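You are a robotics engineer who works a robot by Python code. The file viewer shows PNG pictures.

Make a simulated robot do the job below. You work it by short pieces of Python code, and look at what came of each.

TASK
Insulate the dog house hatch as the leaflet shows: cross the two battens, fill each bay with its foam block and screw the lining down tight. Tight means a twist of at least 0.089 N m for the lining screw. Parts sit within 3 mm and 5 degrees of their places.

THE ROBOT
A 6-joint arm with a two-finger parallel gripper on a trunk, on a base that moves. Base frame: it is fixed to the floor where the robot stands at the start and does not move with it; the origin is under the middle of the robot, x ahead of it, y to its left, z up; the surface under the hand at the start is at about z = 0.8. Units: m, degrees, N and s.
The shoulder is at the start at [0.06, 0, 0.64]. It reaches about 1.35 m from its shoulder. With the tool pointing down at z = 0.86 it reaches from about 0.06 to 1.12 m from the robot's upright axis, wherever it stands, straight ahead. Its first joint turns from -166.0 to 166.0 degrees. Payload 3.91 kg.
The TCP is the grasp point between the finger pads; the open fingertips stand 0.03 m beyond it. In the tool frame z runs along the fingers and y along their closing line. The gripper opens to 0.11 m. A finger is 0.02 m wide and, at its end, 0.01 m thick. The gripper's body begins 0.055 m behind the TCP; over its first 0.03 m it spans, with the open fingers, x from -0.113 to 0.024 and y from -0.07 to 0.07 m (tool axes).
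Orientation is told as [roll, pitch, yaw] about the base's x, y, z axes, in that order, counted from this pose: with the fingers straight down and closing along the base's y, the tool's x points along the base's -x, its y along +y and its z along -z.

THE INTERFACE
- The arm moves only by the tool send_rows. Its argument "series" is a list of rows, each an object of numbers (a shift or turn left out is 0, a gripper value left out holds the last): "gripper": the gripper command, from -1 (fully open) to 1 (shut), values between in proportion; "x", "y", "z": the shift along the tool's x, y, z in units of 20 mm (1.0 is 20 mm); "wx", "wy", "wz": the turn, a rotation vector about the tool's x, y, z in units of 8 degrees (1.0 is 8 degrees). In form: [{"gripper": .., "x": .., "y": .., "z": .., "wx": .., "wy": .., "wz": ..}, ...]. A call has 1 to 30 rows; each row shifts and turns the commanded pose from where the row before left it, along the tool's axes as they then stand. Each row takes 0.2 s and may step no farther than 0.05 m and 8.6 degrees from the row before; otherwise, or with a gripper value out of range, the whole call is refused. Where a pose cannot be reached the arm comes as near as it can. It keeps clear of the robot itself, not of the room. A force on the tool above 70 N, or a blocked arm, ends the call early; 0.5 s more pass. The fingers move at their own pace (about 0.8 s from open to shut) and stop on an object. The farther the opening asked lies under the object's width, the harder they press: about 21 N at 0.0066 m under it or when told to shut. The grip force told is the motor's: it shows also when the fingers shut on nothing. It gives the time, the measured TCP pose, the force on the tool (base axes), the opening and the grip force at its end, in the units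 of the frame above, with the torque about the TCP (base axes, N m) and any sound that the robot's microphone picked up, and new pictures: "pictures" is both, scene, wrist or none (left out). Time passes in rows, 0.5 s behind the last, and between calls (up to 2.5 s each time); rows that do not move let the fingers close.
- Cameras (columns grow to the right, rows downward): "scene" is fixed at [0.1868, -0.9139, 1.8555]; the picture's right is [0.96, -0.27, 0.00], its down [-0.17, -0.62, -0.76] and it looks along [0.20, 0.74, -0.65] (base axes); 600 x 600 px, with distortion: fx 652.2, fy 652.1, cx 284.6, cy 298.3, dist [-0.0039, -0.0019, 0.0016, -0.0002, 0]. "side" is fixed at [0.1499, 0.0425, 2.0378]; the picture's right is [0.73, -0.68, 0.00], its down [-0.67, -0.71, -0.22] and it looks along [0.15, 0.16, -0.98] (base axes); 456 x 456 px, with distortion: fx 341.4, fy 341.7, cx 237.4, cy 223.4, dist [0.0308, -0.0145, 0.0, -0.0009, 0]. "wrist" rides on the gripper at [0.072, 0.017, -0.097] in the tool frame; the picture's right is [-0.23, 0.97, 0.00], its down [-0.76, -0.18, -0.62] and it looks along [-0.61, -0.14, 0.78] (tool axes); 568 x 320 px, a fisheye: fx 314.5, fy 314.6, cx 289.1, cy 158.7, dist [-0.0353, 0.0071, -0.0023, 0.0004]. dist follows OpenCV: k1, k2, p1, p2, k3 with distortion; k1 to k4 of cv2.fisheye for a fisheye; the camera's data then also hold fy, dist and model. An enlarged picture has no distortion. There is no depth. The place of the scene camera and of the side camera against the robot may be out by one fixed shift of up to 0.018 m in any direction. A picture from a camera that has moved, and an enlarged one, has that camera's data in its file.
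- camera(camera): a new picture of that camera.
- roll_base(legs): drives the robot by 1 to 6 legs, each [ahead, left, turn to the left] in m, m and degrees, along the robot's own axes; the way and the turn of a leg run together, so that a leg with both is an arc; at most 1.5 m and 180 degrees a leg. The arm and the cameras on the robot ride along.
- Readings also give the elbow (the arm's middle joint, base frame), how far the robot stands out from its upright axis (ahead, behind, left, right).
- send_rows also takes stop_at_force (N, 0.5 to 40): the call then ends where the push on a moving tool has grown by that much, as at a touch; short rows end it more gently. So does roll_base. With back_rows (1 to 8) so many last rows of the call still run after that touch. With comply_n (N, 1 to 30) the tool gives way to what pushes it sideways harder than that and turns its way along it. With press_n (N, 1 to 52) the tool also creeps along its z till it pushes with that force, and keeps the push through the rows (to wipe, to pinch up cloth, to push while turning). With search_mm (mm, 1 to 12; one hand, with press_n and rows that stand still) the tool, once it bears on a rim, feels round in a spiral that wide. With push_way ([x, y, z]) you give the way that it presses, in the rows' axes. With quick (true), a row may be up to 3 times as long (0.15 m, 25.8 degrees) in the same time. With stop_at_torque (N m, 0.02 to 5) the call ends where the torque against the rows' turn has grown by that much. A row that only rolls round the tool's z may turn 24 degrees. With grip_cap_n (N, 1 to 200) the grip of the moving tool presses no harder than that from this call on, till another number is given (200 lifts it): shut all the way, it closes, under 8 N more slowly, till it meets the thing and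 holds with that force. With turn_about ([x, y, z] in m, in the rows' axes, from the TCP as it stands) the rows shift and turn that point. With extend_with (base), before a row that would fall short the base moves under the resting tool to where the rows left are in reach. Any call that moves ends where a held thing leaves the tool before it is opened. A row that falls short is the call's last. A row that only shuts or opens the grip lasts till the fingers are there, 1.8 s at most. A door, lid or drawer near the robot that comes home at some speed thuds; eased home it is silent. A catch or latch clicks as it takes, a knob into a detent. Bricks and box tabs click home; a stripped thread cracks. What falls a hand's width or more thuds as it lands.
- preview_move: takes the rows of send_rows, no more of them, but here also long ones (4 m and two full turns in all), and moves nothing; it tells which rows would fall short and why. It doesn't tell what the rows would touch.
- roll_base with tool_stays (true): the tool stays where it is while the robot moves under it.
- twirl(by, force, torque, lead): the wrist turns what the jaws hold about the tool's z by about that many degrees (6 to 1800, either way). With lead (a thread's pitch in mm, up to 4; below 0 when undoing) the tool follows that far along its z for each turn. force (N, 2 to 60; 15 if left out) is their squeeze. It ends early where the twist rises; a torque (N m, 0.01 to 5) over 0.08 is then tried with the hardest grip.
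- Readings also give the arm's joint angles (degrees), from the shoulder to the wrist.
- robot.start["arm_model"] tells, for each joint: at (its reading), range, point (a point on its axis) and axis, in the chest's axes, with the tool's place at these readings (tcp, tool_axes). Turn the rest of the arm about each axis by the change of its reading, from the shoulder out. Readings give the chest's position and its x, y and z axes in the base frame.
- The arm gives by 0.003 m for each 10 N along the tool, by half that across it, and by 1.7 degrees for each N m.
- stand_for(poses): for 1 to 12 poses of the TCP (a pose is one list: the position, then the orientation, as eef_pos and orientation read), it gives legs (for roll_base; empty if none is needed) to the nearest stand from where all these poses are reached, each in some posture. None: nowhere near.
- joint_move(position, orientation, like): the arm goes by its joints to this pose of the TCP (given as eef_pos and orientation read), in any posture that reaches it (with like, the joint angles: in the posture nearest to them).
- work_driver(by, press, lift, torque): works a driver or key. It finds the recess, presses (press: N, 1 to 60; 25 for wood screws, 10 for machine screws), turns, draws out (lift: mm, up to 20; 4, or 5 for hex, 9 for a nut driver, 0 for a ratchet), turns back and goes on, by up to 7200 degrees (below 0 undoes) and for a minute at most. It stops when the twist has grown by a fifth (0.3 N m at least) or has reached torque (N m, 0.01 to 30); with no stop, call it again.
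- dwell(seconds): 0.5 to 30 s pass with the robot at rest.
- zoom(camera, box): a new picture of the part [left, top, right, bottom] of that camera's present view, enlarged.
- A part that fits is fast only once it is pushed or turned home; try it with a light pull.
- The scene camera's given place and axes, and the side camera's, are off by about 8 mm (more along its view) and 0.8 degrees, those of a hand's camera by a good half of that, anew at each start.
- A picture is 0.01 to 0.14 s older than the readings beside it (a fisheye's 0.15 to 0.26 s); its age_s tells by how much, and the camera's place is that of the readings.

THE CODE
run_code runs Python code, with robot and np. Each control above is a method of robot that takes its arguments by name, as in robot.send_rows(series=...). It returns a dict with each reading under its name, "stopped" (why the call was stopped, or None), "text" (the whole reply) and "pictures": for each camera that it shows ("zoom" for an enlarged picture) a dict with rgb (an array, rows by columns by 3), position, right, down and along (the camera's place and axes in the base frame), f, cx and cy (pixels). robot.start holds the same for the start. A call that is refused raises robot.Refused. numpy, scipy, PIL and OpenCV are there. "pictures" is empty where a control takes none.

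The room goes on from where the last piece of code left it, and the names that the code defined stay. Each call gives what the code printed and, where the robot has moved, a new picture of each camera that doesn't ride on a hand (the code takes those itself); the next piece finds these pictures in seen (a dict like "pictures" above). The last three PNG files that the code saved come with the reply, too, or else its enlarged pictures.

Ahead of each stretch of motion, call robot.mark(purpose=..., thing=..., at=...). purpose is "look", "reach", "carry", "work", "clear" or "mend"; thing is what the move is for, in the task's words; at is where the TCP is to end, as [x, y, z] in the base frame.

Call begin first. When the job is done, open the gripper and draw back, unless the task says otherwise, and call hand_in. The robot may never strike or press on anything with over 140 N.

Request:
begin()

```text
The code runs in /workdir/runs/start0.
time: 0.0
eef_pos: [0.221, 0.5514, 1.2135]
orientation: [0.2, 0.0, 0.0]
ft_force: [0.5, -0.4, 0.3]
wrist_torque: [0.01, -0.01, 0.03]
gripper_width: 0.1099
finger_force: 0.1
joint angles: [-73.8, 0.9, 0.0, 73.8, -0.1, 105.1, 73.8]
elbow: [0.0728, 0.0543, 1.2331]
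robot x, y, heading: [0.0014, 0.0008, -0.0]
stands out: [0.344, 0.305, 0.621, 0.305]
chest position: [0.0621, 0.0008, 0.6375]
chest axes: [[1.0, 0.0, -0.0015], [0.0, 1.0, -0.002], [0.0015, 0.002, 1.0]]
at 0 s; pictures: scene, side
```

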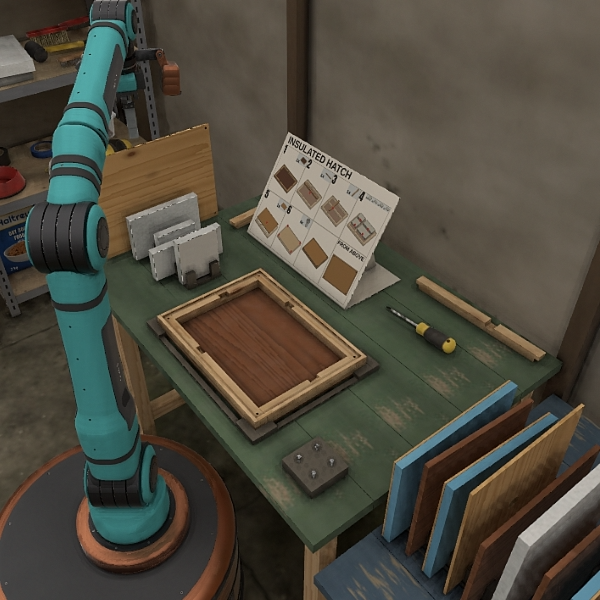

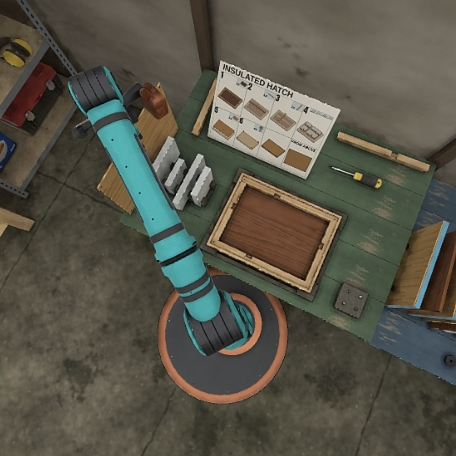

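```python
from PIL import Image
import json
print({k:(v if k not in ('pictures','text') else None) for k,v in robot.start.items()})
def save(p,name):
    Image.fromarray(np.asarray(p['rgb']).astype(np.uint8)).save(name)
r=robot.zoom(camera='scene',box=[240,125,410,315]); save(r['pictures']['zoom'],'a.png'); print(r['text']); print(r['pictures']['zoom']['rgb'].shape)
r=robot.zoom(camera='side',box=[205,55,345,185]); save(r['pictures']['zoom'],'b.png')
r=robot.camera(camera='wrist'); save(r['pictures']['wrist'],'c.png'); print({k:v for k,v in r['pictures']['wrist'].items() if k!='rgb'})
```

```text
{'stopped': None, 'text': None, 'time': 0.0, 'eef_pos': [0.221, 0.5514, 1.2135], 'orientation': [0.2, 0.0, 0.0], 'ft_force': [0.5, -0.4, 0.3], 'wrist_torque': [0.01, -0.01, 0.03], 'gripper_width': 0.1099, 'finger_force': 0.1, 'joint angles': [-73.8, 0.9, 0.0, 73.8, -0.1, 105.1, 73.8], 'elbow': [0.0728, 0.0543, 1.2331], 'robot x, y, heading': [0.0014, 0.0008, -0.0], 'stands out': [0.344, 0.305, 0.621, 0.305], 'chest position': [0.0621, 0.0008, 0.6375], 'chest axes': [[1.0, 0.0, -0.0015], [0.0, 1.0, -0.002], [0.0015, 0.002, 1.0]], 'pictures': None, 'arm_model': {'at': [-73.82, 0.9, 0.0, 73.76, -0.09, 105.15, 73.77], 'range': [[-164.0, 164.0], [-84.0, 118.0], [0.0, 0.0], [2.0, 147.0], [-164.0, 164.0], [-115.0, 115.0], [-172.0, 172.0]], 'point': [[-0.0007, -0.001, -0.1494], [-0.001, -0.0013, 0.0006], [-0.0005, 0.0011, 0.1784], [0.0136, 0.0509, 0.5927], [0.0571, 0.2011, 0.684], [0.1569, 0.5456, 0.7833], [0.1572, 0.5459, 0.7133]], 'axis': [[0.0015, 0.002, -1.0], [-0.9604, 0.2787, -0.0009], [0.0, 0.0, 0.0], [-0.9604, 0.2787, -0.0009], [0.2683, 0.9256, 0.2668], [-0.9603, 0.279, -0.0024], [0.0039, 0.0048, -1.0]], 'slides': [False, False, False, False, False, False, False], 'tcp': [0.1577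, 0.5466, 0.5783], 'tool_axes': [[-1.0, -0.0004, -0.0039], [-0.0005, 1.0, 0.0048], [0.0039, 0.0048, -1.0]]}}
3.15 times; it has an f, cx and cy of its own
(600, 600, 3)
{'position': array([0.1494, 0.5681, 1.3107]), 'right': array([0.2266, 0.9739, 0.001 ]), 'down': array([ 0.762 , -0.1778,  0.6228]), 'along': array([ 0.6067, -0.1404, -0.7824]), 'f': 314.5, 'cx': 289.1, 'cy': 158.7, 'fy': 314.6, 'dist': array([-0.0353,  0.0071, -0.0023,  0.0004]), 'model': 'fisheye', 'age_s': 0.225}
at 0 s; pictures: a.png, b.png, c.png
```

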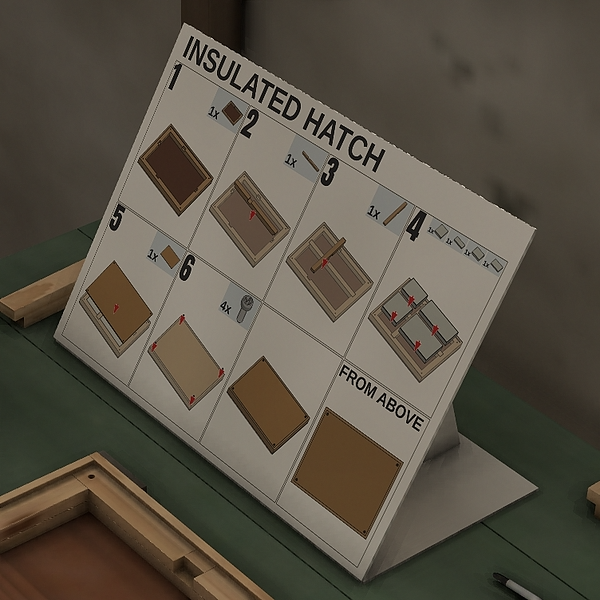

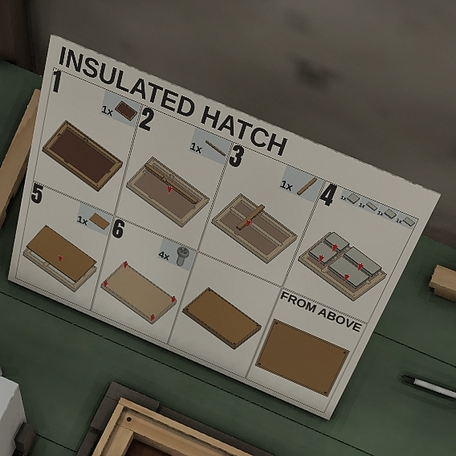

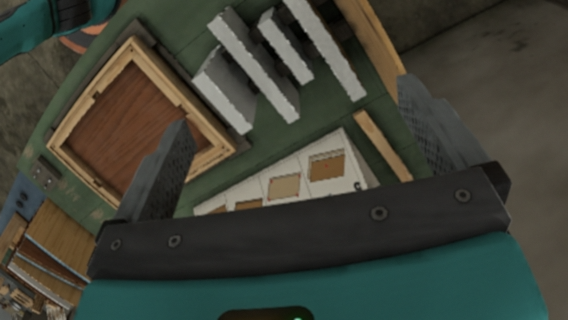

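```python
def Z(cam,box,name=None):
    r=robot.zoom(camera=cam,box=list(box)); p=r['pictures']['zoom']
    if name: save(p,name)
    return p
Z('scene',[290,155,360,235],'a.png')
Z('scene',[330,180,400,255],'b.png')
Z('scene',[250,195,335,275],'c.png')
```

```text
at 0 s; pictures: a.png, b.png, c.png
```

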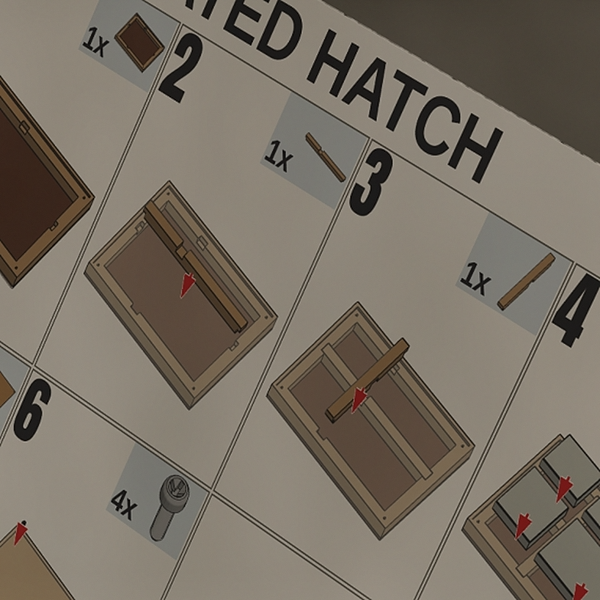

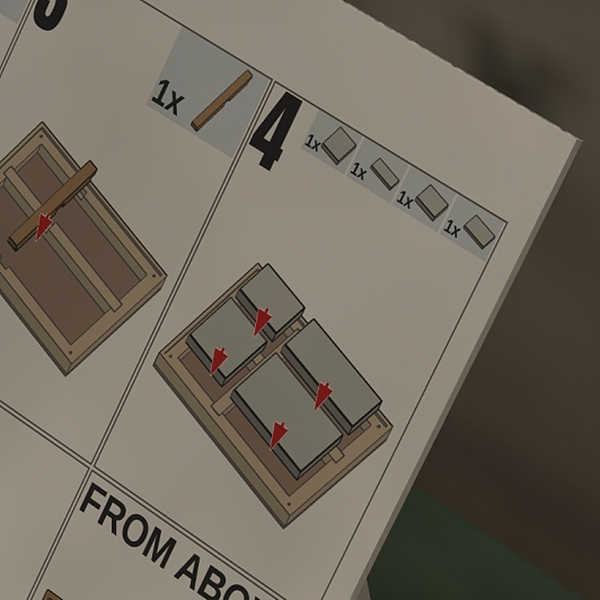

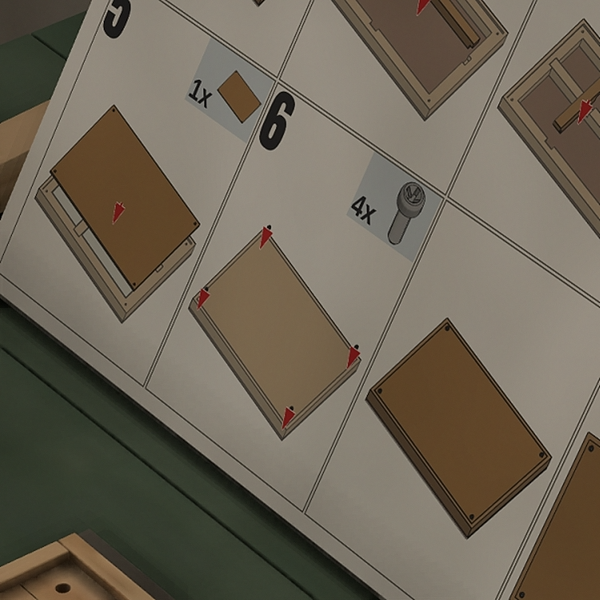

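```python
Z('scene',[140,235,390,465],'a.png')
Z('scene',[90,115,270,295],'b.png')
Z('scene',[380,240,560,400],'c.png')
```

```text
at 0 s; pictures: a.png, b.png, c.png
```

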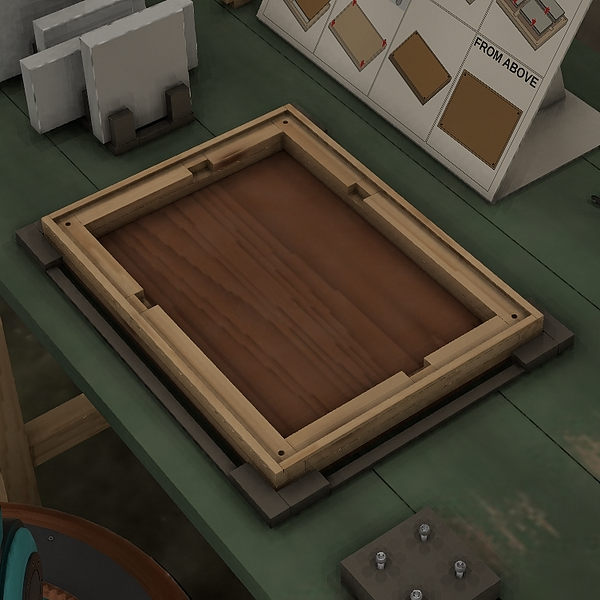

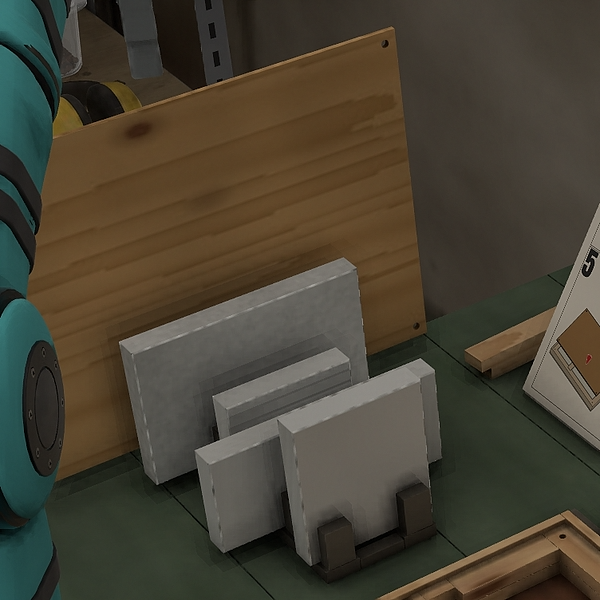

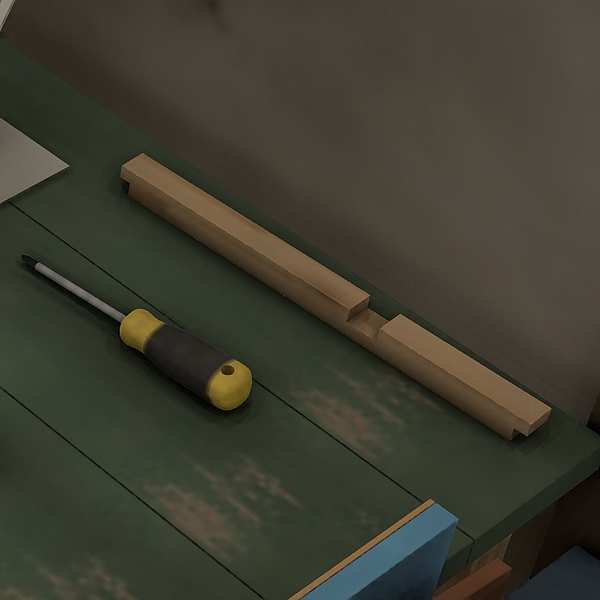

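```python
Z('side',[200,155,355,310],'a.png')
Z('side',[90,75,230,225],'b.png')
Z('side',[325,100,440,215],'c.png')
```

```text
at 0 s; pictures: a.png, b.png, c.png
```

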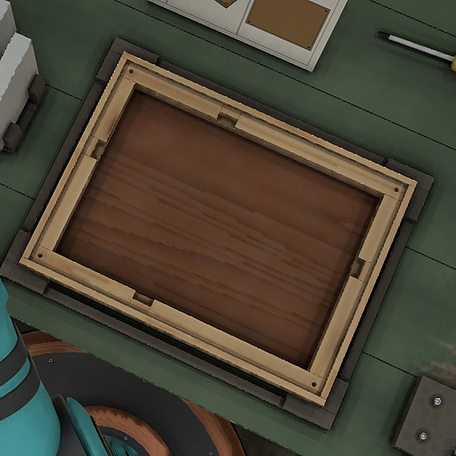

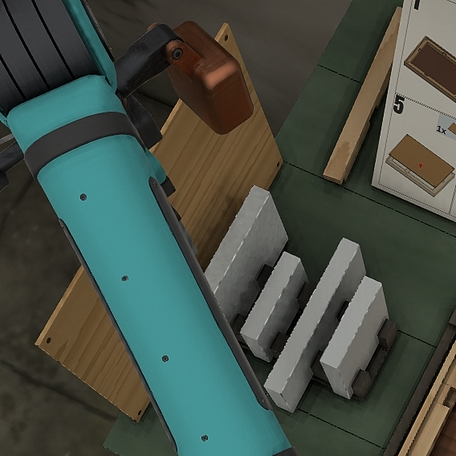

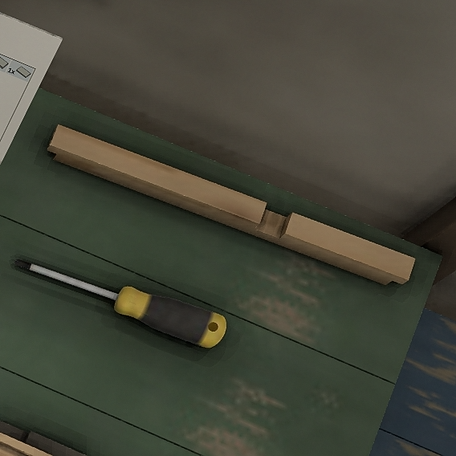

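```python
import cv2, pickle
from scipy.spatial.transform import Rotation as Rot
from scipy.optimize import least_squares
np.set_printoptions(precision=4,suppress=True,linewidth=150)
S0=robot.start['pictures']
for k in S0: print(k,{a:b for a,b in S0[k].items() if a!='rgb'})
pz=Z('scene',[140,235,390,465]); print({a:b for a,b in pz.items() if a!='rgb'})
pz=Z('side',[200,155,355,310]); print({a:b for a,b in pz.items() if a!='rgb'})
pz=Z('wrist',[150,0,350,200],'a.png'); print({a:b for a,b in pz.items() if a!='rgb'}, pz['rgb'].shape)
```

```text
scene {'position': array([ 0.1868, -0.9139,  1.8555]), 'right': array([ 0.9633, -0.2686,  0.    ]), 'down': array([-0.1735, -0.6224, -0.7632]), 'along': array([ 0.205 ,  0.7351, -0.6462]), 'f': 652.2, 'cx': 284.6, 'cy': 298.3, 'fy': 652.1, 'dist': array([-0.0039, -0.0019,  0.0016, -0.0002,  0.    ]), 'model': 'radial', 'age_s': 0.072}
wrist {'position': array([0.1494, 0.5681, 1.3107]), 'right': array([0.2266, 0.9739, 0.001 ]), 'down': array([ 0.762 , -0.1778,  0.6228]), 'along': array([ 0.6067, -0.1404, -0.7824]), 'f': 314.5, 'cx': 289.1, 'cy': 158.7, 'fy': 314.6, 'dist': array([-0.0353,  0.0071, -0.0023,  0.0004]), 'model': 'fisheye', 'age_s': 0.225}
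side {'position': array([0.1499, 0.0425, 2.0378]), 'right': array([ 0.7305, -0.6829,  0.    ]), 'down': array([-0.6669, -0.7134, -0.2152]), 'along': array([ 0.1469,  0.1572, -0.9766]), 'f': 341.4, 'cx': 237.4, 'cy': 223.4, 'fy': 341.7, 'dist': array([ 0.0308, -0.0145,  0.    , -0.0009,  0.    ]), 'model': 'radial', 'age_s': 0.092}
{'position': array([ 0.1868, -0.9139,  1.8555]), 'right': array([ 0.9633, -0.2686,  0.    ]), 'down': array([-0.1735, -0.6224, -0.7632]), 'along': array([ 0.205 ,  0.7351, -0.6462]), 'f': 1564.9, 'cx': 346.9, 'cy': 176.1, 'age_s': 0.072}
{'position': array([0.1499, 0.0425, 2.0378]), 'right': array([ 0.7305, -0.6829,  0.    ]), 'down': array([-0.6669, -0.7134, -0.2152]), 'along': array([ 0.1469,  0.1572, -0.9766]), 'f': 1006.4, 'cx': 110.0, 'cy': 201.2, 'age_s': 0.092}
{'position': array([0.1494, 0.5681, 1.3107]), 'right': array([0.2266, 0.9739, 0.001 ]), 'down': array([ 0.762 , -0.1778,  0.6228]), 'along': array([ 0.6067, -0.1404, -0.7824]), 'f': 755.4, 'cx': 403.4, 'cy': 460.1, 'age_s': 0.225} (568, 568, 3)
at 0 s; pictures: a.png
```

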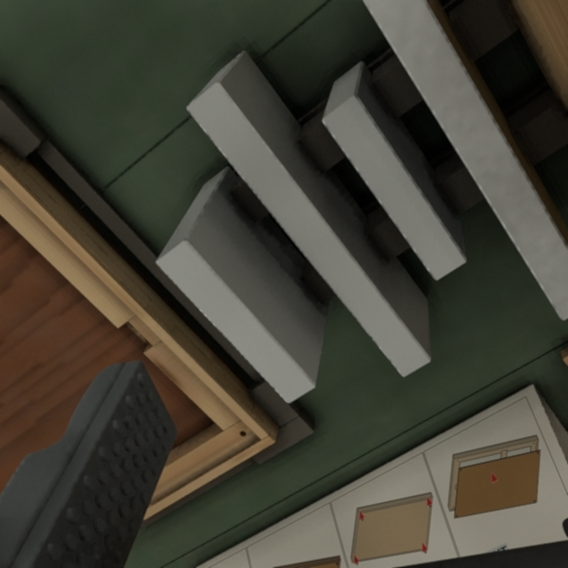

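```python
def ray(p,u,v):
    if p.get('model')=='fisheye':
        K=np.array([[p['f'],0,p['cx']],[0,p['fy'],p['cy']],[0,0,1.]])
        x,y=cv2.fisheye.undistortPoints(np.array([[[u,v]]],float),K,np.array(p['dist'],float)).ravel()
    elif p.get('model')=='radial':
        K=np.array([[p['f'],0,p['cx']],[0,p['fy'],p['cy']],[0,0,1.]])
        x,y=cv2.undistortPoints(np.array([[[u,v]]],float),K,np.array(p['dist'],float)).ravel()
    else:
        x=(u-p['cx'])/p['f']; y=(v-p['cy'])/p['f']
    d=x*np.array(p['right'])+y*np.array(p['down'])+np.array(p['along'])
    return np.array(p['position'],float), d/np.linalg.norm(d)
def proj(p,X):
    X=np.atleast_2d(X)-p['position']
    c=np.stack([X@p['right'],X@p['down'],X@p['along']],1)
    if p.get('model')=='fisheye':
        r=np.hypot(c[:,0],c[:,1]); th=np.arctan2(r,c[:,2]); k=p['dist']
        td=th*(1+k[0]*th**2+k[1]*th**4+k[2]*th**6+k[3]*th**8)
        return np.stack([p['f']*td*c[:,0]/r+p['cx'],p['fy']*td*c[:,1]/r+p['cy']],1)
    if p.get('model')=='radial':
        K=np.array([[p['f'],0,p['cx']],[0,p['fy'],p['cy']],[0,0,1.]])
        return cv2.projectPoints(c,np.zeros(3),np.zeros(3),K,np.array(p['dist'],float))[0].reshape(-1,2)
    return np.stack([p['f']*c[:,0]/c[:,2]+p['cx'],p['f']*c[:,1]/c[:,2]+p['cy']],1)
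def onz(p,u,v,z):
    o,d=ray(p,u,v); return o+d*(z-o[2])/d[2]
def tri(rays):
    A=np.zeros((3,3));b=np.zeros(3)
    for o,d in rays:
        M=np.eye(3)-np.outer(d,d);A+=M;b+=M@o
    X=np.linalg.solve(A,b)
    return X,[float(np.linalg.norm(np.cross(X-o,d))) for o,d in rays]
def grid(p,name,step=50,pts=None,scale=1):
    im=np.ascontiguousarray(np.asarray(p['rgb']).astype(np.uint8)).copy()
    if scale!=1: im=cv2.resize(im,None,fx=scale,fy=scale,interpolation=cv2.INTER_CUBIC)
    if pts is not None:
        for i,(u,v) in enumerate(pts):
            c=(int(round(((u+.5)*scale-.5)*16)),int(round(((v+.5)*scale-.5)*16)))
            cv2.circle(im,c,32,(255,0,0),1,cv2.LINE_AA,4)
    Image.fromarray(im).save(name)
def blob(p,u,v,r=10,dark=True):
    g=np.asarray(p['rgb']).astype(float).mean(2)
    u0,v0=int(round(u)),int(round(v))
    for it in range(3):
        w=g[max(v0-r,0):v0+r+1,max(u0-r,0):u0+r+1]
        yy,xx=np.mgrid[max(v0-r,0):max(v0-r,0)+w.shape[0],max(u0-r,0):max(u0-r,0)+w.shape[1]]
        if not dark: w=-w
        t=(np.median(w)+w.min())/2
        m=np.clip(t-w,0,None)>0
        n,lab=cv2.connectedComponents(m.astype(np.uint8))
        i=np.unravel_index(np.argmin(w+ 2*np.hypot(xx-u0,yy-v0)),w.shape)
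        m=lab==lab[i]
        u,v=xx[m].mean(),yy[m].mean(); u0,v0=int(round(u)),int(round(v))
    return u,v
A=Z('scene',[140,235,390,465]); B=Z('side',[200,155,355,310])
ha=[(286,122),(514,316),(281,453),(68,224)]; hb=[(131,71),(396,189),(314,384),(40,256)]
for a,b in zip(ha,hb):
    a=blob(A,*a,5); b=blob(B,*b,5)
    print(a,b,tri([ray(A,*a),ray(B,*b)]))
Z('wrist',[30,20,250,240],'a.png')
Z('wrist',[180,0,440,200],'b.png')
Z('scene',[270,425,360,510],'c.png')
```

```text
(np.float64(285.0), np.float64(121.84615384615384)) (np.float64(130.8), np.float64(71.0)) (array([0.466 , 0.3392, 0.8427]), [0.003253282299198569, 0.0032532822991985936])
(np.float64(513.9411764705883), np.float64(315.7647058823529)) (np.float64(396.1333333333333), np.float64(189.46666666666667)) (array([0.5975, 0.0072, 0.8436]), [0.003161052521013446, 0.0031610525210134187])
(np.float64(280.7083333333333), np.float64(452.7083333333333)) (np.float64(313.5), np.float64(384.0)) (array([ 0.3573, -0.0877,  0.841 ]), [0.0029537096925277818, 0.0029537096925278256])
(np.float64(67.16666666666667), np.float64(223.91666666666666)) (np.float64(39.5), np.float64(255.28571428571428)) (array([0.2255, 0.2446, 0.8401]), [0.0030108454165676105, 0.0030108454165676452])
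at 0 s; pictures: a.png, b.png, c.png
```

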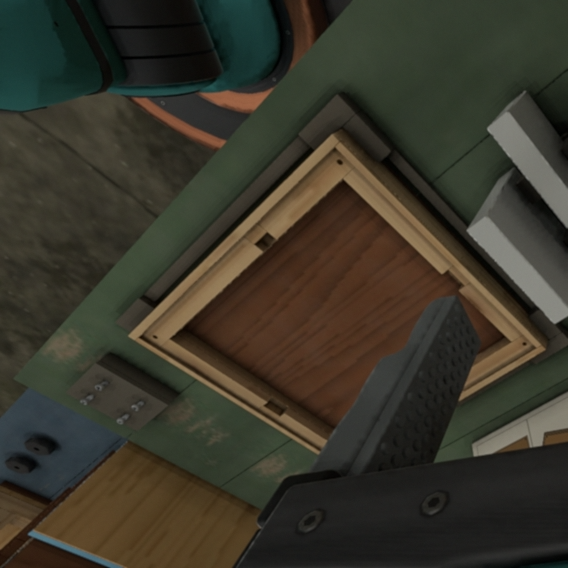

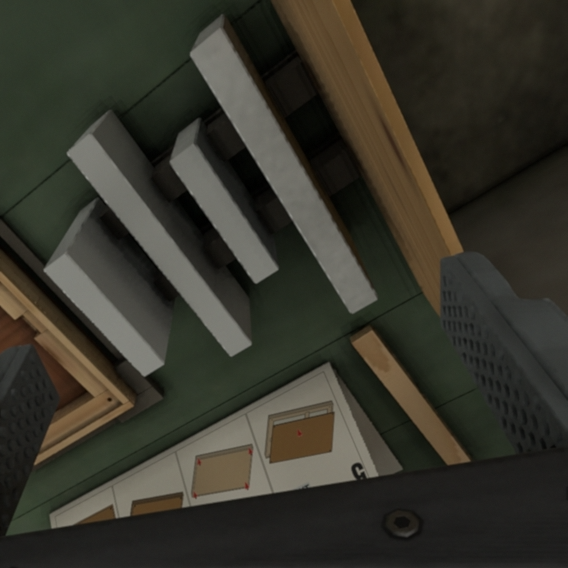

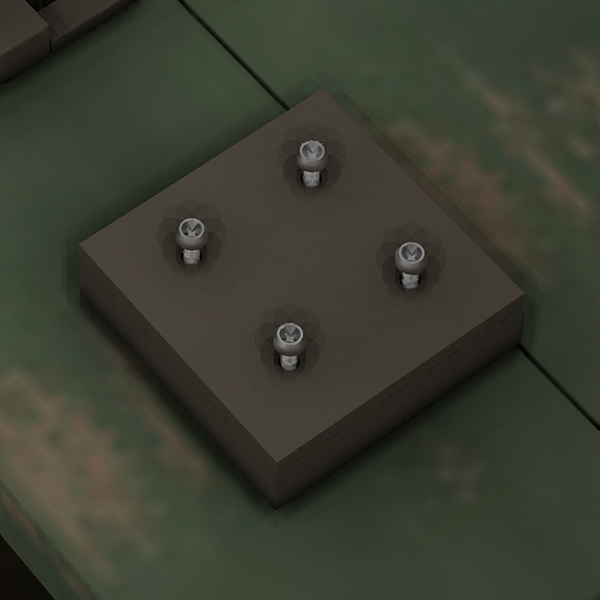

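```python
Z('scene',[50,0,210,160],'a.png')
Z('scene',[380,285,470,375],'b.png')
Z('side',[175,60,255,140],'c.png')
```

```text
at 0 s; pictures: a.png, b.png, c.png
```

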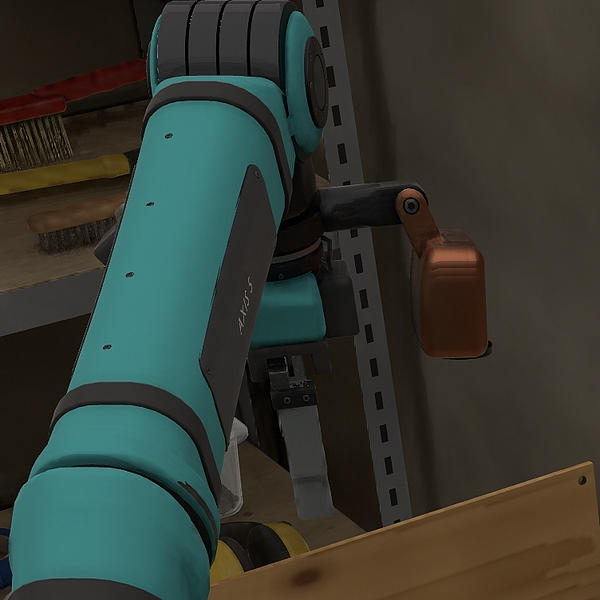

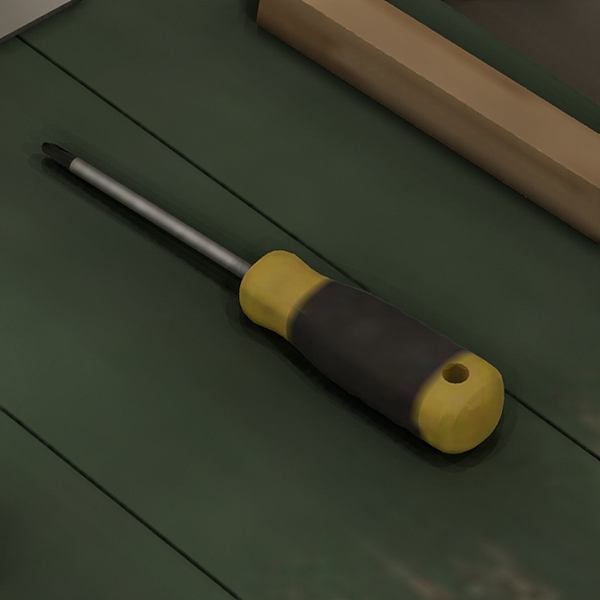

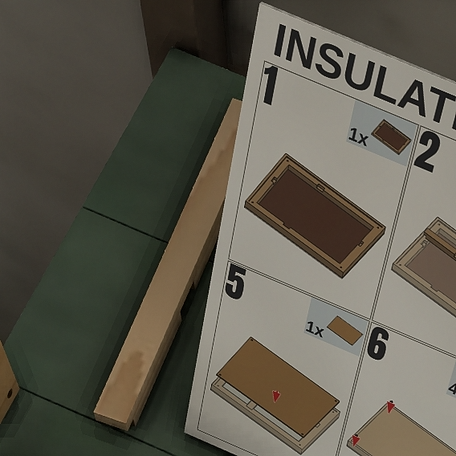

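```python
import time
def tiles(cam,box,size):
    T=[]
    x0,y0,x1,y1=box
    nx=max(1,int(np.ceil((x1-x0-size)/(size*0.85)))+1); ny=max(1,int(np.ceil((y1-y0-size)/(size*0.85)))+1)
    for y in np.linspace(y0,y1-size,ny):
        for x in np.linspace(x0,x1-size,nx):
            T.append(Z(cam,[int(x),int(y),int(x)+size,int(y)+size]))
    return T
t=time.time()
V={}
V['scene0']=dict(cam='scene',tiles=tiles('scene',[90,110,570,510],100))
print(time.time()-t,len(V['scene0']['tiles']))
V['side0']=dict(cam='side',tiles=tiles('side',[90,55,445,345],76))
print(time.time()-t)
V['w0']=dict(cam='wrist',tiles=tiles('wrist',[0,0,470,240],110),pose=(robot.start['eef_pos'],robot.start['orientation']))
print(time.time()-t)
for k in V: print(k,[round(p['f']) for p in V[k]['tiles']])
```

```text
19.869163990020752 30
32.709272384643555
44.110538959503174
scene0 [3896, 3900, 3903, 3900, 3893, 3890, 3903, 3906, 3910, 3906, 3903, 3896, 3910, 3910, 3913, 3913, 3906, 3900, 3913, 3913, 3913, 3913, 3906, 3903, 3910, 3913, 3913, 3913, 3910, 3906]
side0 [2062, 2056, 2054, 2056, 2060, 2067, 2058, 2054, 2049, 2051, 2058, 2060, 2054, 2051, 2049, 2051, 2054, 2060, 2056, 2054, 2049, 2051, 2056, 2058, 2058, 2054, 2049, 2051, 2058, 2060]
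w0 [563, 1023, 1315, 1345, 1109, 694, 1165, 1497, 1528, 1249, 714, 1187, 1510, 1541, 1270]
at 0 s; pictures: 097_zoom.png, 098_zoom.png, 099_zoom.png
```

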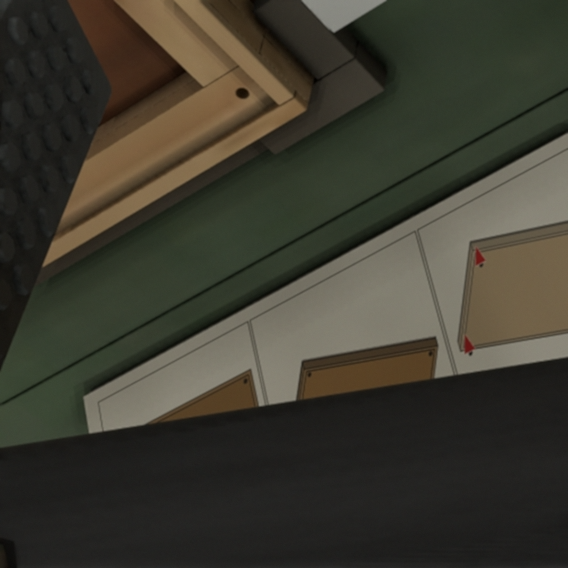

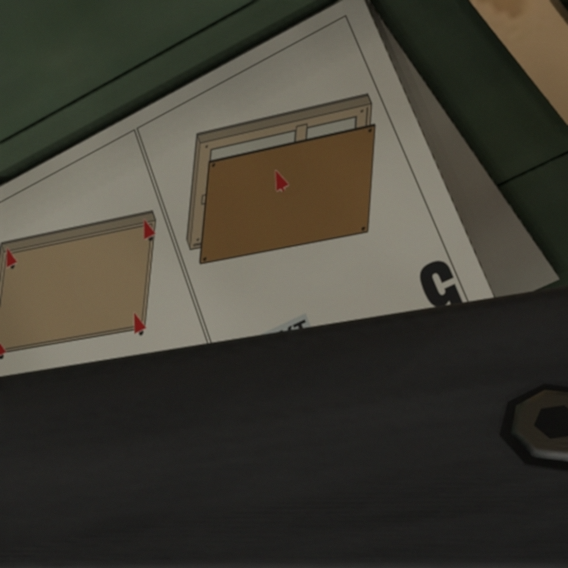

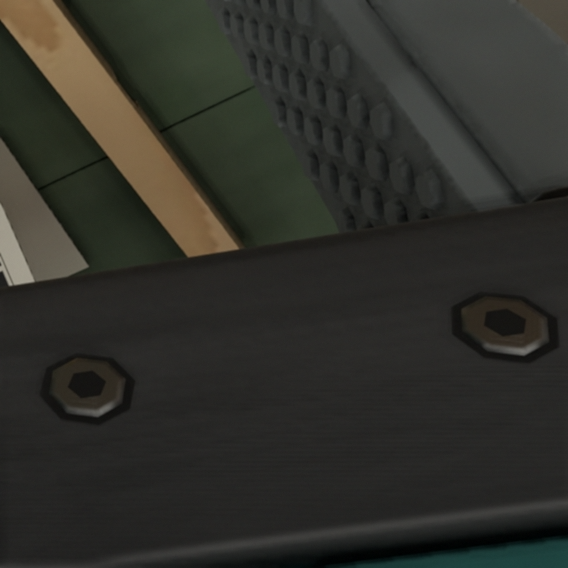

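```python
COR={c:np.zeros(6) for c in ('scene','side','wrist')}
def nomR(p):
    R=np.stack([p['right'],p['down'],p['along']],1).astype(float)
    U,_,Vt=np.linalg.svd(R); return U@Vt
def campose(vn,cor=None):
    v=V[vn]; p=v['tiles'][0]; c=(cor or COR)[v['cam']]
    R0=nomR(p); C=np.array(p['position'],float)+R0@c[:3]
    R=R0@Rot.from_rotvec(c[3:]).as_matrix()
    if 'adj' in v and cor is None:
        a=v['adj']; C=C+a[:3]; R=Rot.from_rotvec(a[3:]).as_matrix()@R
    return C,R
def nproj(vn,X,cor=None):
    C,R=campose(vn,cor); c=(np.asarray(X,float)-C)@R
    return c[...,:2]/c[...,2:3]
def nray(vn,n,cor=None):
    C,R=campose(vn,cor); d=R@np.array([n[0],n[1],1.]); return C,d/np.linalg.norm(d)
def nonz(vn,n,z):
    o,d=nray(vn,n); return o+d*(z-o[2])/d[2]
def sample(vn,N):
    out=np.zeros(N.shape[:2]+(3,),np.uint8); best=np.full(N.shape[:2],-1.0)
    for p in V[vn]['tiles']:
        im=np.asarray(p['rgb']).astype(np.uint8); h,w=im.shape[:2]
        if p.get('model'):
            Xs=np.concatenate([N.reshape(-1,2),np.ones((N.shape[0]*N.shape[1],1))],1)@np.stack([p['right'],p['down'],p['along']],0)+p['position']
            uv=proj(p,Xs).reshape(N.shape); u,v=uv[...,0],uv[...,1]
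        else:
            u=N[...,0]*p['f']+p['cx']; v=N[...,1]*p['f']+p['cy']
        m=np.minimum(np.minimum(u,w-1-u),np.minimum(v,h-1-v))
        sc=np.where(m>=0,np.minimum(m,25)*p['f']/25+m*0.01,-1)
        k=sc>best
        if k.any():
            r=cv2.remap(im,u.astype(np.float32),v.astype(np.float32),cv2.INTER_CUBIC)
            out[k]=r[k]; best[k]=sc[k]
    return out
PSI=np.radians(21.5); O=np.array([0.0,0.0,0.0])
def TR(): return Rot.from_euler('z',PSI).as_matrix()
def W(u,v=None,z=None):
    t=np.array([u,v,z],float) if v is not None else np.asarray(u,float)
    return t@TR().T+O
def T(X): return (np.asarray(X,float)-O)@TR()
def gam(im,g=0.7): return (255*(im/255.)**g).astype(np.uint8)
def ortho(vn,u0,u1,v0,v1,z,res,step=None,g=0.7):
    # picture: up = +u, left = +v
    us=np.arange(u1,u0,-res); vs=np.arange(v1,v0,-res)
    UU,VV=np.meshgrid(us,vs,indexing='ij')
    X=W(np.stack([UU,VV,np.full_like(UU,z)],-1))
    im=gam(sample(vn,nproj(vn,X)),g)
    if step:
        for u in np.arange(np.ceil(u0/step)*step,u1,step):
            y=int(round((u1-u)/res)); cv2.line(im,(0,y),(8,y),(255,255,0),1); cv2.putText(im,'%d'%round(u*1000),(10,y+4),0,0.38,(255,255,0),1,cv2.LINE_AA)
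            for v in np.arange(np.ceil(v0/step)*step,v1,step):
                x=int(round((v1-v)/res)); cv2.drawMarker(im,(x,y),(0,255,255),cv2.MARKER_CROSS,5,1)
        for v in np.arange(np.ceil(v0/step)*step,v1,step):
            x=int(round((v1-v)/res)); cv2.line(im,(x,0),(x,8),(255,255,0),1); cv2.putText(im,'%d'%round(v*1000),(x-12,20),0,0.38,(255,255,0),1,cv2.LINE_AA)
    return im
def put(im,name): Image.fromarray(im).save(name)
put(ortho('side0',0.2,0.95,-0.6,0.6,0.815,0.001,0.05),'a.png')
put(ortho('scene0',0.2,0.95,-0.6,0.6,0.815,0.001,0.05),'b.png')
put(ortho('w0',0.2,0.95,-0.6,0.6,0.815,0.001,0.05),'c.png')
```

```text
at 0 s; pictures: a.png, b.png, c.png
```

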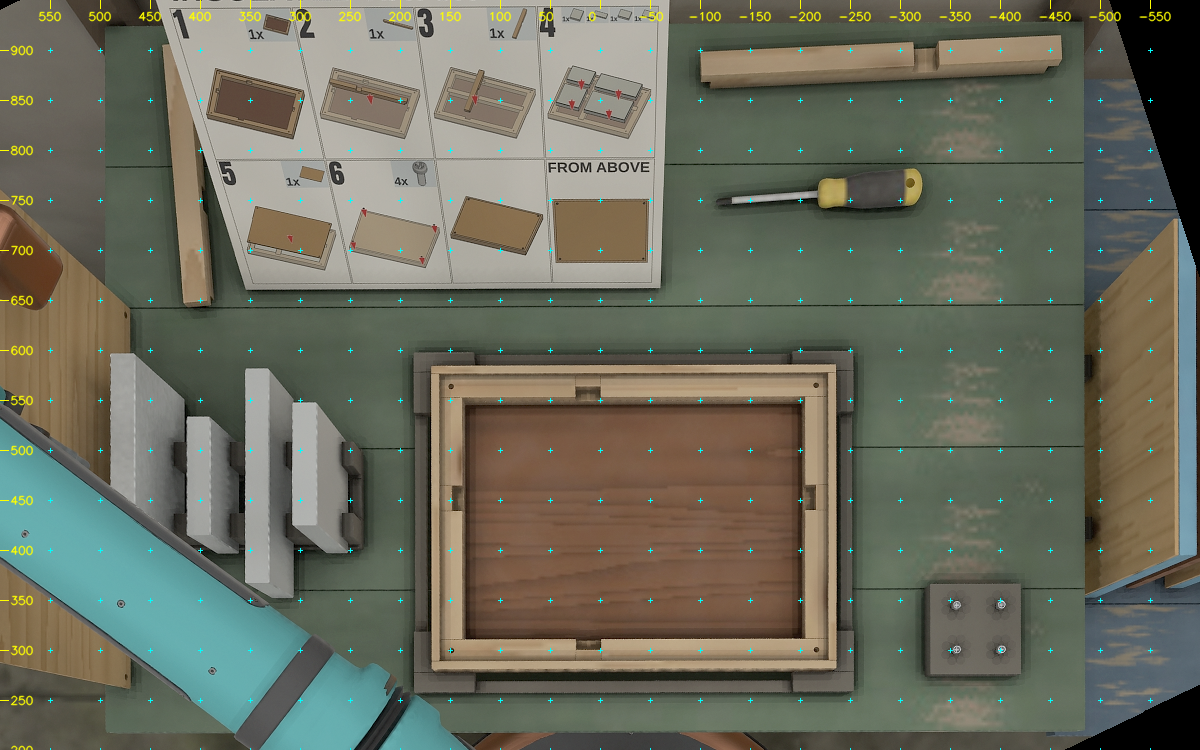

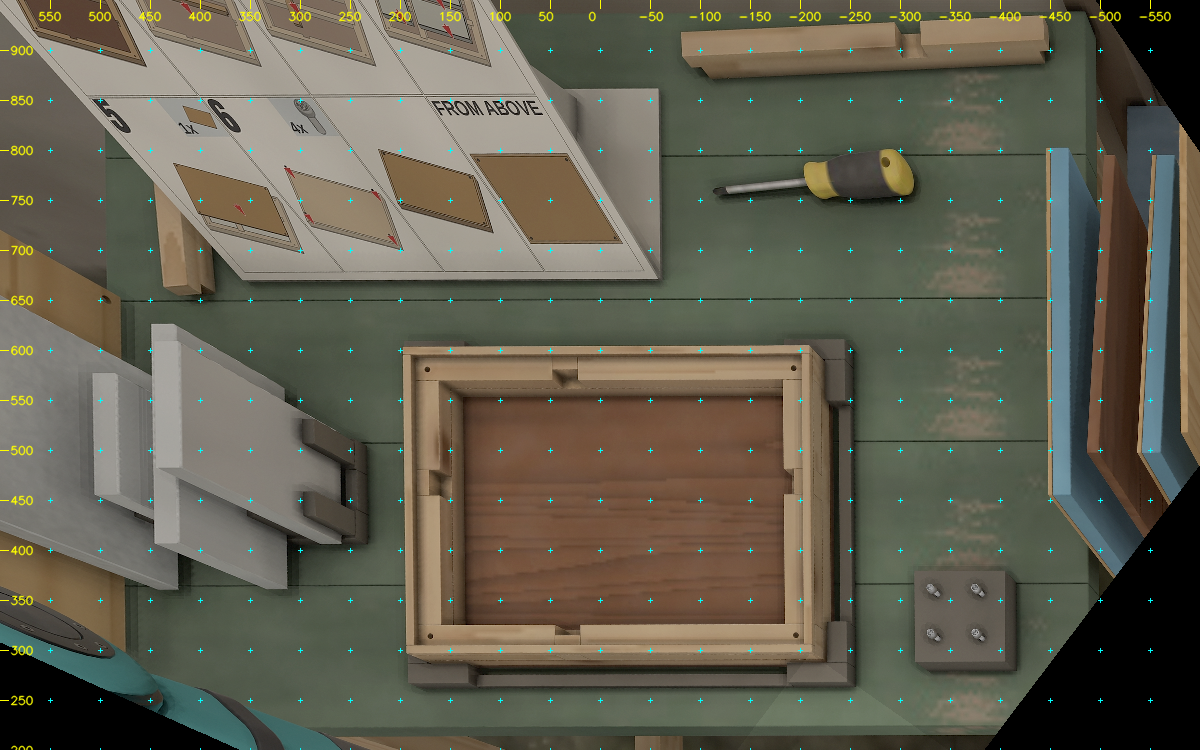

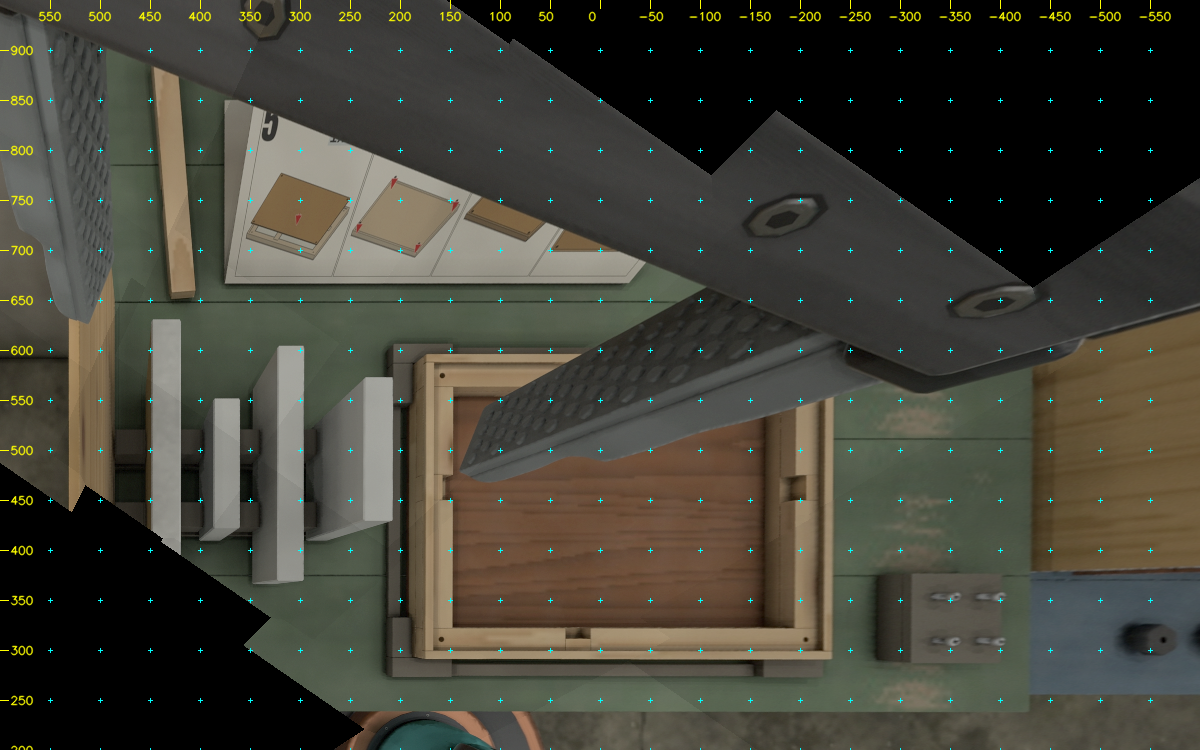

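```python
OBS={}
def addpx(name,vn,x,y,u1=0.95,v1=0.6,res=0.001,z=0.815,sig=1.0):
    X=W(u1-y*res,v1-x*res,z); C,R=campose(vn)
    OBS.setdefault(name,{})[vn]=(nproj(vn,X),sig*res/np.linalg.norm(X-C))
def refine_hole(name,vn,z,half=0.006,res=0.0001,dark=True,sig=0.0002):
    n=OBS[name][vn][0]; t=T(nonz(vn,n,z))
    im=ortho(vn,t[0]-half,t[0]+half,t[1]-half,t[1]+half,z,res,g=1).astype(float).mean(2)
    im=cv2.GaussianBlur(im,(0,0),2)
    if not dark: im=-im
    h=im.shape[0]; yy,xx=np.mgrid[:im.shape[0],:im.shape[1]]
    rr=np.hypot(xx-h/2,yy-h/2)
    i=np.unravel_index(np.argmin(im+1000*(rr>h*0.3)),im.shape)
    th=(im[i]+np.median(im[rr<h*0.45]))/2
    nn,lab=cv2.connectedComponents((im<th).astype(np.uint8)); m=lab==lab[i]
    x,y=xx[m].mean(),yy[m].mean()
    addpx(name,vn,x,y,t[0]+half,t[1]+half,res,z,sig/res)
    return (x-h/2)*res*1e3,(y-h/2)*res*1e3,2*np.sqrt(m.sum()/np.pi)*res*1e3
P={'hFL':[(451,386),(427,369),(442,376)],'hFR':[(816,385),(793,368),None],'hNL':[(451,650),(430,636),(441,639)],'hNR':[(816,650),(796,635),(806,639)],
's1':[(957,605),(931,588),(957,597)],'s2':[(1001,604),(976,588),(1001,597)],'s3':[(957,649),(931,633),(957,641)],'s4':[(1001,649),(976,633),(1001,641)],
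'lfL':[(246,290),(244,280),(225,283)],'lfR':[(660,288),(661,279),(628,283)],
'A1':[(293,403),(158,342),(364,378)],'A2':[(317,403),(181,342),(392,378)],'A3':[(293,525),(159,467),(364,521)],'A4':[(317,525),(182,467),(392,521)],
'B1':[(245,369),(152,324),(277,346)],'B2':[(268,369),(176,324),(303,346)],'B3':[(246,583),(155,544),(277,581)],'B4':[(269,583),(178,544),(303,581)],
'C1':[(187,417),(93,373),(213,399)],'C2':[(210,417),(118,373),(239,399)],'C3':[(187,534),(95,494),(213,528)],'C4':[(210,534),(119,494),(239,528)],
'D1':[(110,354),None,(152,320)],'D2':[(134,354),None,(180,320)],
'lb1':[(701,53),(682,33),None],'lb2':[(1060,36),(1043,15),None],'drv':[(910,183),(887,156),None],'drvtip':[(716,203),(713,191),None],'linFB':[(126,315),(106,299),None]}
for n,l in P.items():
    for vn,q in zip(('side0','scene0','w0'),l):
        if q: addpx(n,vn,*q)
for n in ('hFL','hFR','hNL','hNR'):
    for vn in OBS[n]: print(n,vn,np.round(refine_hole(n,vn,0.83),2))
PT={}
PRI={'scene':[0.012,0.012,0.016,0.014,0.014,0.014],'side':[0.012,0.012,0.016,0.014,0.014,0.014],'wrist':[0.003,0.003,0.004,0.006,0.006,0.006]}
EXTRA=[]
def BA(verbose=True):
    names=[n for n in OBS if len(OBS[n])>1]
    for n in names:
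        if n not in PT: PT[n]=tri([nray(vn,o[0]) for vn,o in OBS[n].items()])[0]
    cams=list(COR)
    x0=np.concatenate([COR[c] for c in cams]+[PT[n] for n in names])
    def un(x): return {c:x[6*i:6*i+6] for i,c in enumerate(cams)},{n:x[18+3*i:21+3*i] for i,n in enumerate(names)}
    def f(x):
        cor,pt=un(x); r=[cor[c]/PRI[c] for c in cams]
        cp={vn:campose(vn,cor) for vn in V}
        for n in names:
            for vn,(o,s) in OBS[n].items():
                C,R=cp[vn]; c=(pt[n]-C)@R
                r.append((c[:2]/c[2]-o)/s)
        for e in EXTRA: r.append(np.atleast_1d(e(cor,pt)))
        return np.concatenate(r)
    s=least_squares(f,x0,x_scale=0.01,loss='soft_l1',f_scale=2)
    cor,pt=un(s.x); COR.update(cor); PT.update(pt)
    cov=np.linalg.pinv(s.jac.T@s.jac); sd=np.sqrt(np.diag(cov))
    if verbose:
        for i,c in enumerate(cams): print(c,np.round(cor[c][:3]*1e3,1),np.round(np.degrees(cor[c][3:]),2),'sd',np.round(sd[6*i:6*i+3]*1e3,1),np.round(np.degrees(sd[6*i+3:6*i+6]),2))
        for i,n in enumerate(names):
            print(n,np.round(T(pt[n])*1e3,1),'sd',np.round(sd[18+3*i:21+3*i]*1e3,1),{vn:round(float(np.linalg.norm(nproj(vn,pt[n],cor)-o)/s_),1) for vn,(o,s_) in OBS[n].items()})
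    return s
def lev(names,s):
    return lambda cor,pt:(np.array([pt[n][2] for n in names])-np.mean([pt[n][2] for n in names]))/s
EXTRA+=[lev(['hFL','hFR','hNL','hNR'],0.0002),lev(['s1','s2','s3','s4'],0.0003),lev(['lfL','lfR'],0.0005),lev(['lb1','lb2'],0.0005)]+[lev([a+str(i) for i in (1,2,3,4)],0.0005) for a in 'ABC']+[lev(['D1','D2'],0.0005)]
s=BA()
```

```text
hFL side0 [-0.44 -0.02  5.21]
hFL scene0 [-0.15 -0.02  5.33]
hFL w0 [-0.21 -0.85  5.01]
hFR side0 [-0.38 -0.27  5.15]
hFR scene0 [ 0.17 -0.33  5.43]
hNL side0 [-0.09  0.03  5.18]
hNL scene0 [-0.13 -0.33  5.22]
hNL w0 [-0.19 -0.17  4.97]
hNR side0 [-0.08 -0.77  5.14]
hNR scene0 [-0.56 -0.31  5.33]
hNR w0 [-0.62  0.11  4.15]
scene [5.6 5.7 0.5] [-0.21 -0.22  0.49] sd [ 7.4  5.9 12.4] [0.09 0.2  0.18]
side [-4.3 -5.6  5.2] [ 0.22 -0.1   0.21] sd [5.3 5.  7.4] [0.18 0.19 0.25]
wrist [-0.2  0.  -0.9] [ 0.36 -0.08 -0.01] sd [2.9 2.9 3.8] [0.12 0.17 0.2 ]
hFL [571.  159.5 813.9] sd [4.4 3.5 5.9] {'side0': 0.8, 'scene0': 0.7, 'w0': 0.2}
hFR [ 570.7 -204.9  814. ] sd [5.5 5.5 5.9] {'side0': 1.0, 'scene0': 1.0}
hNL [307.3 159.8 813.9] sd [3.5 3.6 5.9] {'side0': 0.2, 'scene0': 0.2, 'w0': 0.3}
hNR [ 306.9 -204.4  813.8] sd [4.4 5.8 5.9] {'side0': 0.5, 'scene0': 0.4, 'w0': 0.2}
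s1 [ 349.1 -343.5  820.7] sd [5.1 6.8 5.9] {'side0': 0.4, 'scene0': 0.3, 'w0': 0.3}
s2 [ 349.3 -387.3  820.6] sd [5.2 7.2 5.9] {'side0': 1.1, 'scene0': 0.7, 'w0': 0.6}
s3 [ 305.5 -343.3  820.7] sd [4.9 6.9 5.9] {'side0': 0.4, 'scene0': 0.4, 'w0': 0.6}
s4 [ 305.5 -387.1  820.6] sd [5.1 7.2 5.9] {'side0': 0.5, 'scene0': 0.7, 'w0': 0.2}
lfL [679.5 371.6 787.9] sd [4.7 3.6 6.2] {'side0': 0.5, 'scene0': 0.4, 'w0': 0.5}
lfR [679.2 -51.7 787.7] sd [5.7 4.6 6.2] {'side0': 0.8, 'scene0': 0.8, 'w0': 0.2}
A1 [520.5 288.2 921.1] sd [3.9 3.2 5.2] {'side0': 0.5, 'scene0': 0.8, 'w0': 0.2}
A2 [520.2 266.5 921.2] sd [3.9 3.2 5.2] {'side0': 0.3, 'scene0': 0.1, 'w0': 0.3}
A3 [408.9 288.2 921.2] sd [3.5 3.1 5.2] {'side0': 0.6, 'scene0': 1.0, 'w0': 0.6}
A4 [408.7 266.5 921.4] sd [3.5 3.1 5.2] {'side0': 0.3, 'scene0': 0.7, 'w0': 0.5}
B1 [565.8 344.4 881.4] sd [4.1 3.2 5.5] {'side0': 0.5, 'scene0': 0.3, 'w0': 0.3}
B2 [565.7 322.2 881.5] sd [4.1 3.2 5.5] {'side0': 0.6, 'scene0': 0.5, 'w0': 0.2}
B3 [363.  344.2 881.5] sd [3.4 3.  5.5] {'side0': 0.4, 'scene0': 0.2, 'w0': 0.2}
B4 [362.8 322.1 881.6] sd [3.4 3.  5.5] {'side0': 0.2, 'scene0': 0.6, 'w0': 0.3}
C1 [520.5 399.6 881.3] sd [3.8 3.2 5.5] {'side0': 0.4, 'scene0': 0.5, 'w0': 0.3}
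C2 [520.6 377.3 881.3] sd [3.8 3.2 5.5] {'side0': 0.6, 'scene0': 0.8, 'w0': 0.2}
C3 [409.2 399.7 881.3] sd [3.5 3.  5.5] {'side0': 0.5, 'scene0': 0.1, 'w0': 0.4}
C4 [409.2 377.5 881.4] sd [3.5 3.  5.5] {'side0': 0.6, 'scene0': 0.1, 'w0': 0.5}
D1 [564.9 454.6 923.3] sd [4.  3.4 5.4] {'side0': 0.1, 'w0': 0.1}
D2 [564.8 432.8 923.3] sd [4.  3.4 5.4] {'side0': 0.2, 'w0': 0.2}
lb1 [906.8 -92.2 807.4] sd [7.3 5.1 6.1] {'side0': 0.2, 'scene0': 0.2}
lb2 [ 922.1 -452.2  807.5] sd [8.8 7.2 6.1] {'side0': 0.1, 'scene0': 0.2}
drv [ 772.8 -300.2  816.1] sd [7.3 6.2 6.3] {'side0': 2.3, 'scene0': 3.2}
drvtip [ 765.  -108.3  790. ] sd [6.5 5.  6.4] {'side0': 0.5, 'scene0': 0.5}
linFB [646.3 486.7 807.5] sd [4.4 4.3 6.4] {'side0': 0.0, 'scene0': 0.0}
at 0 s; pictures: none, as the robot has not moved
```

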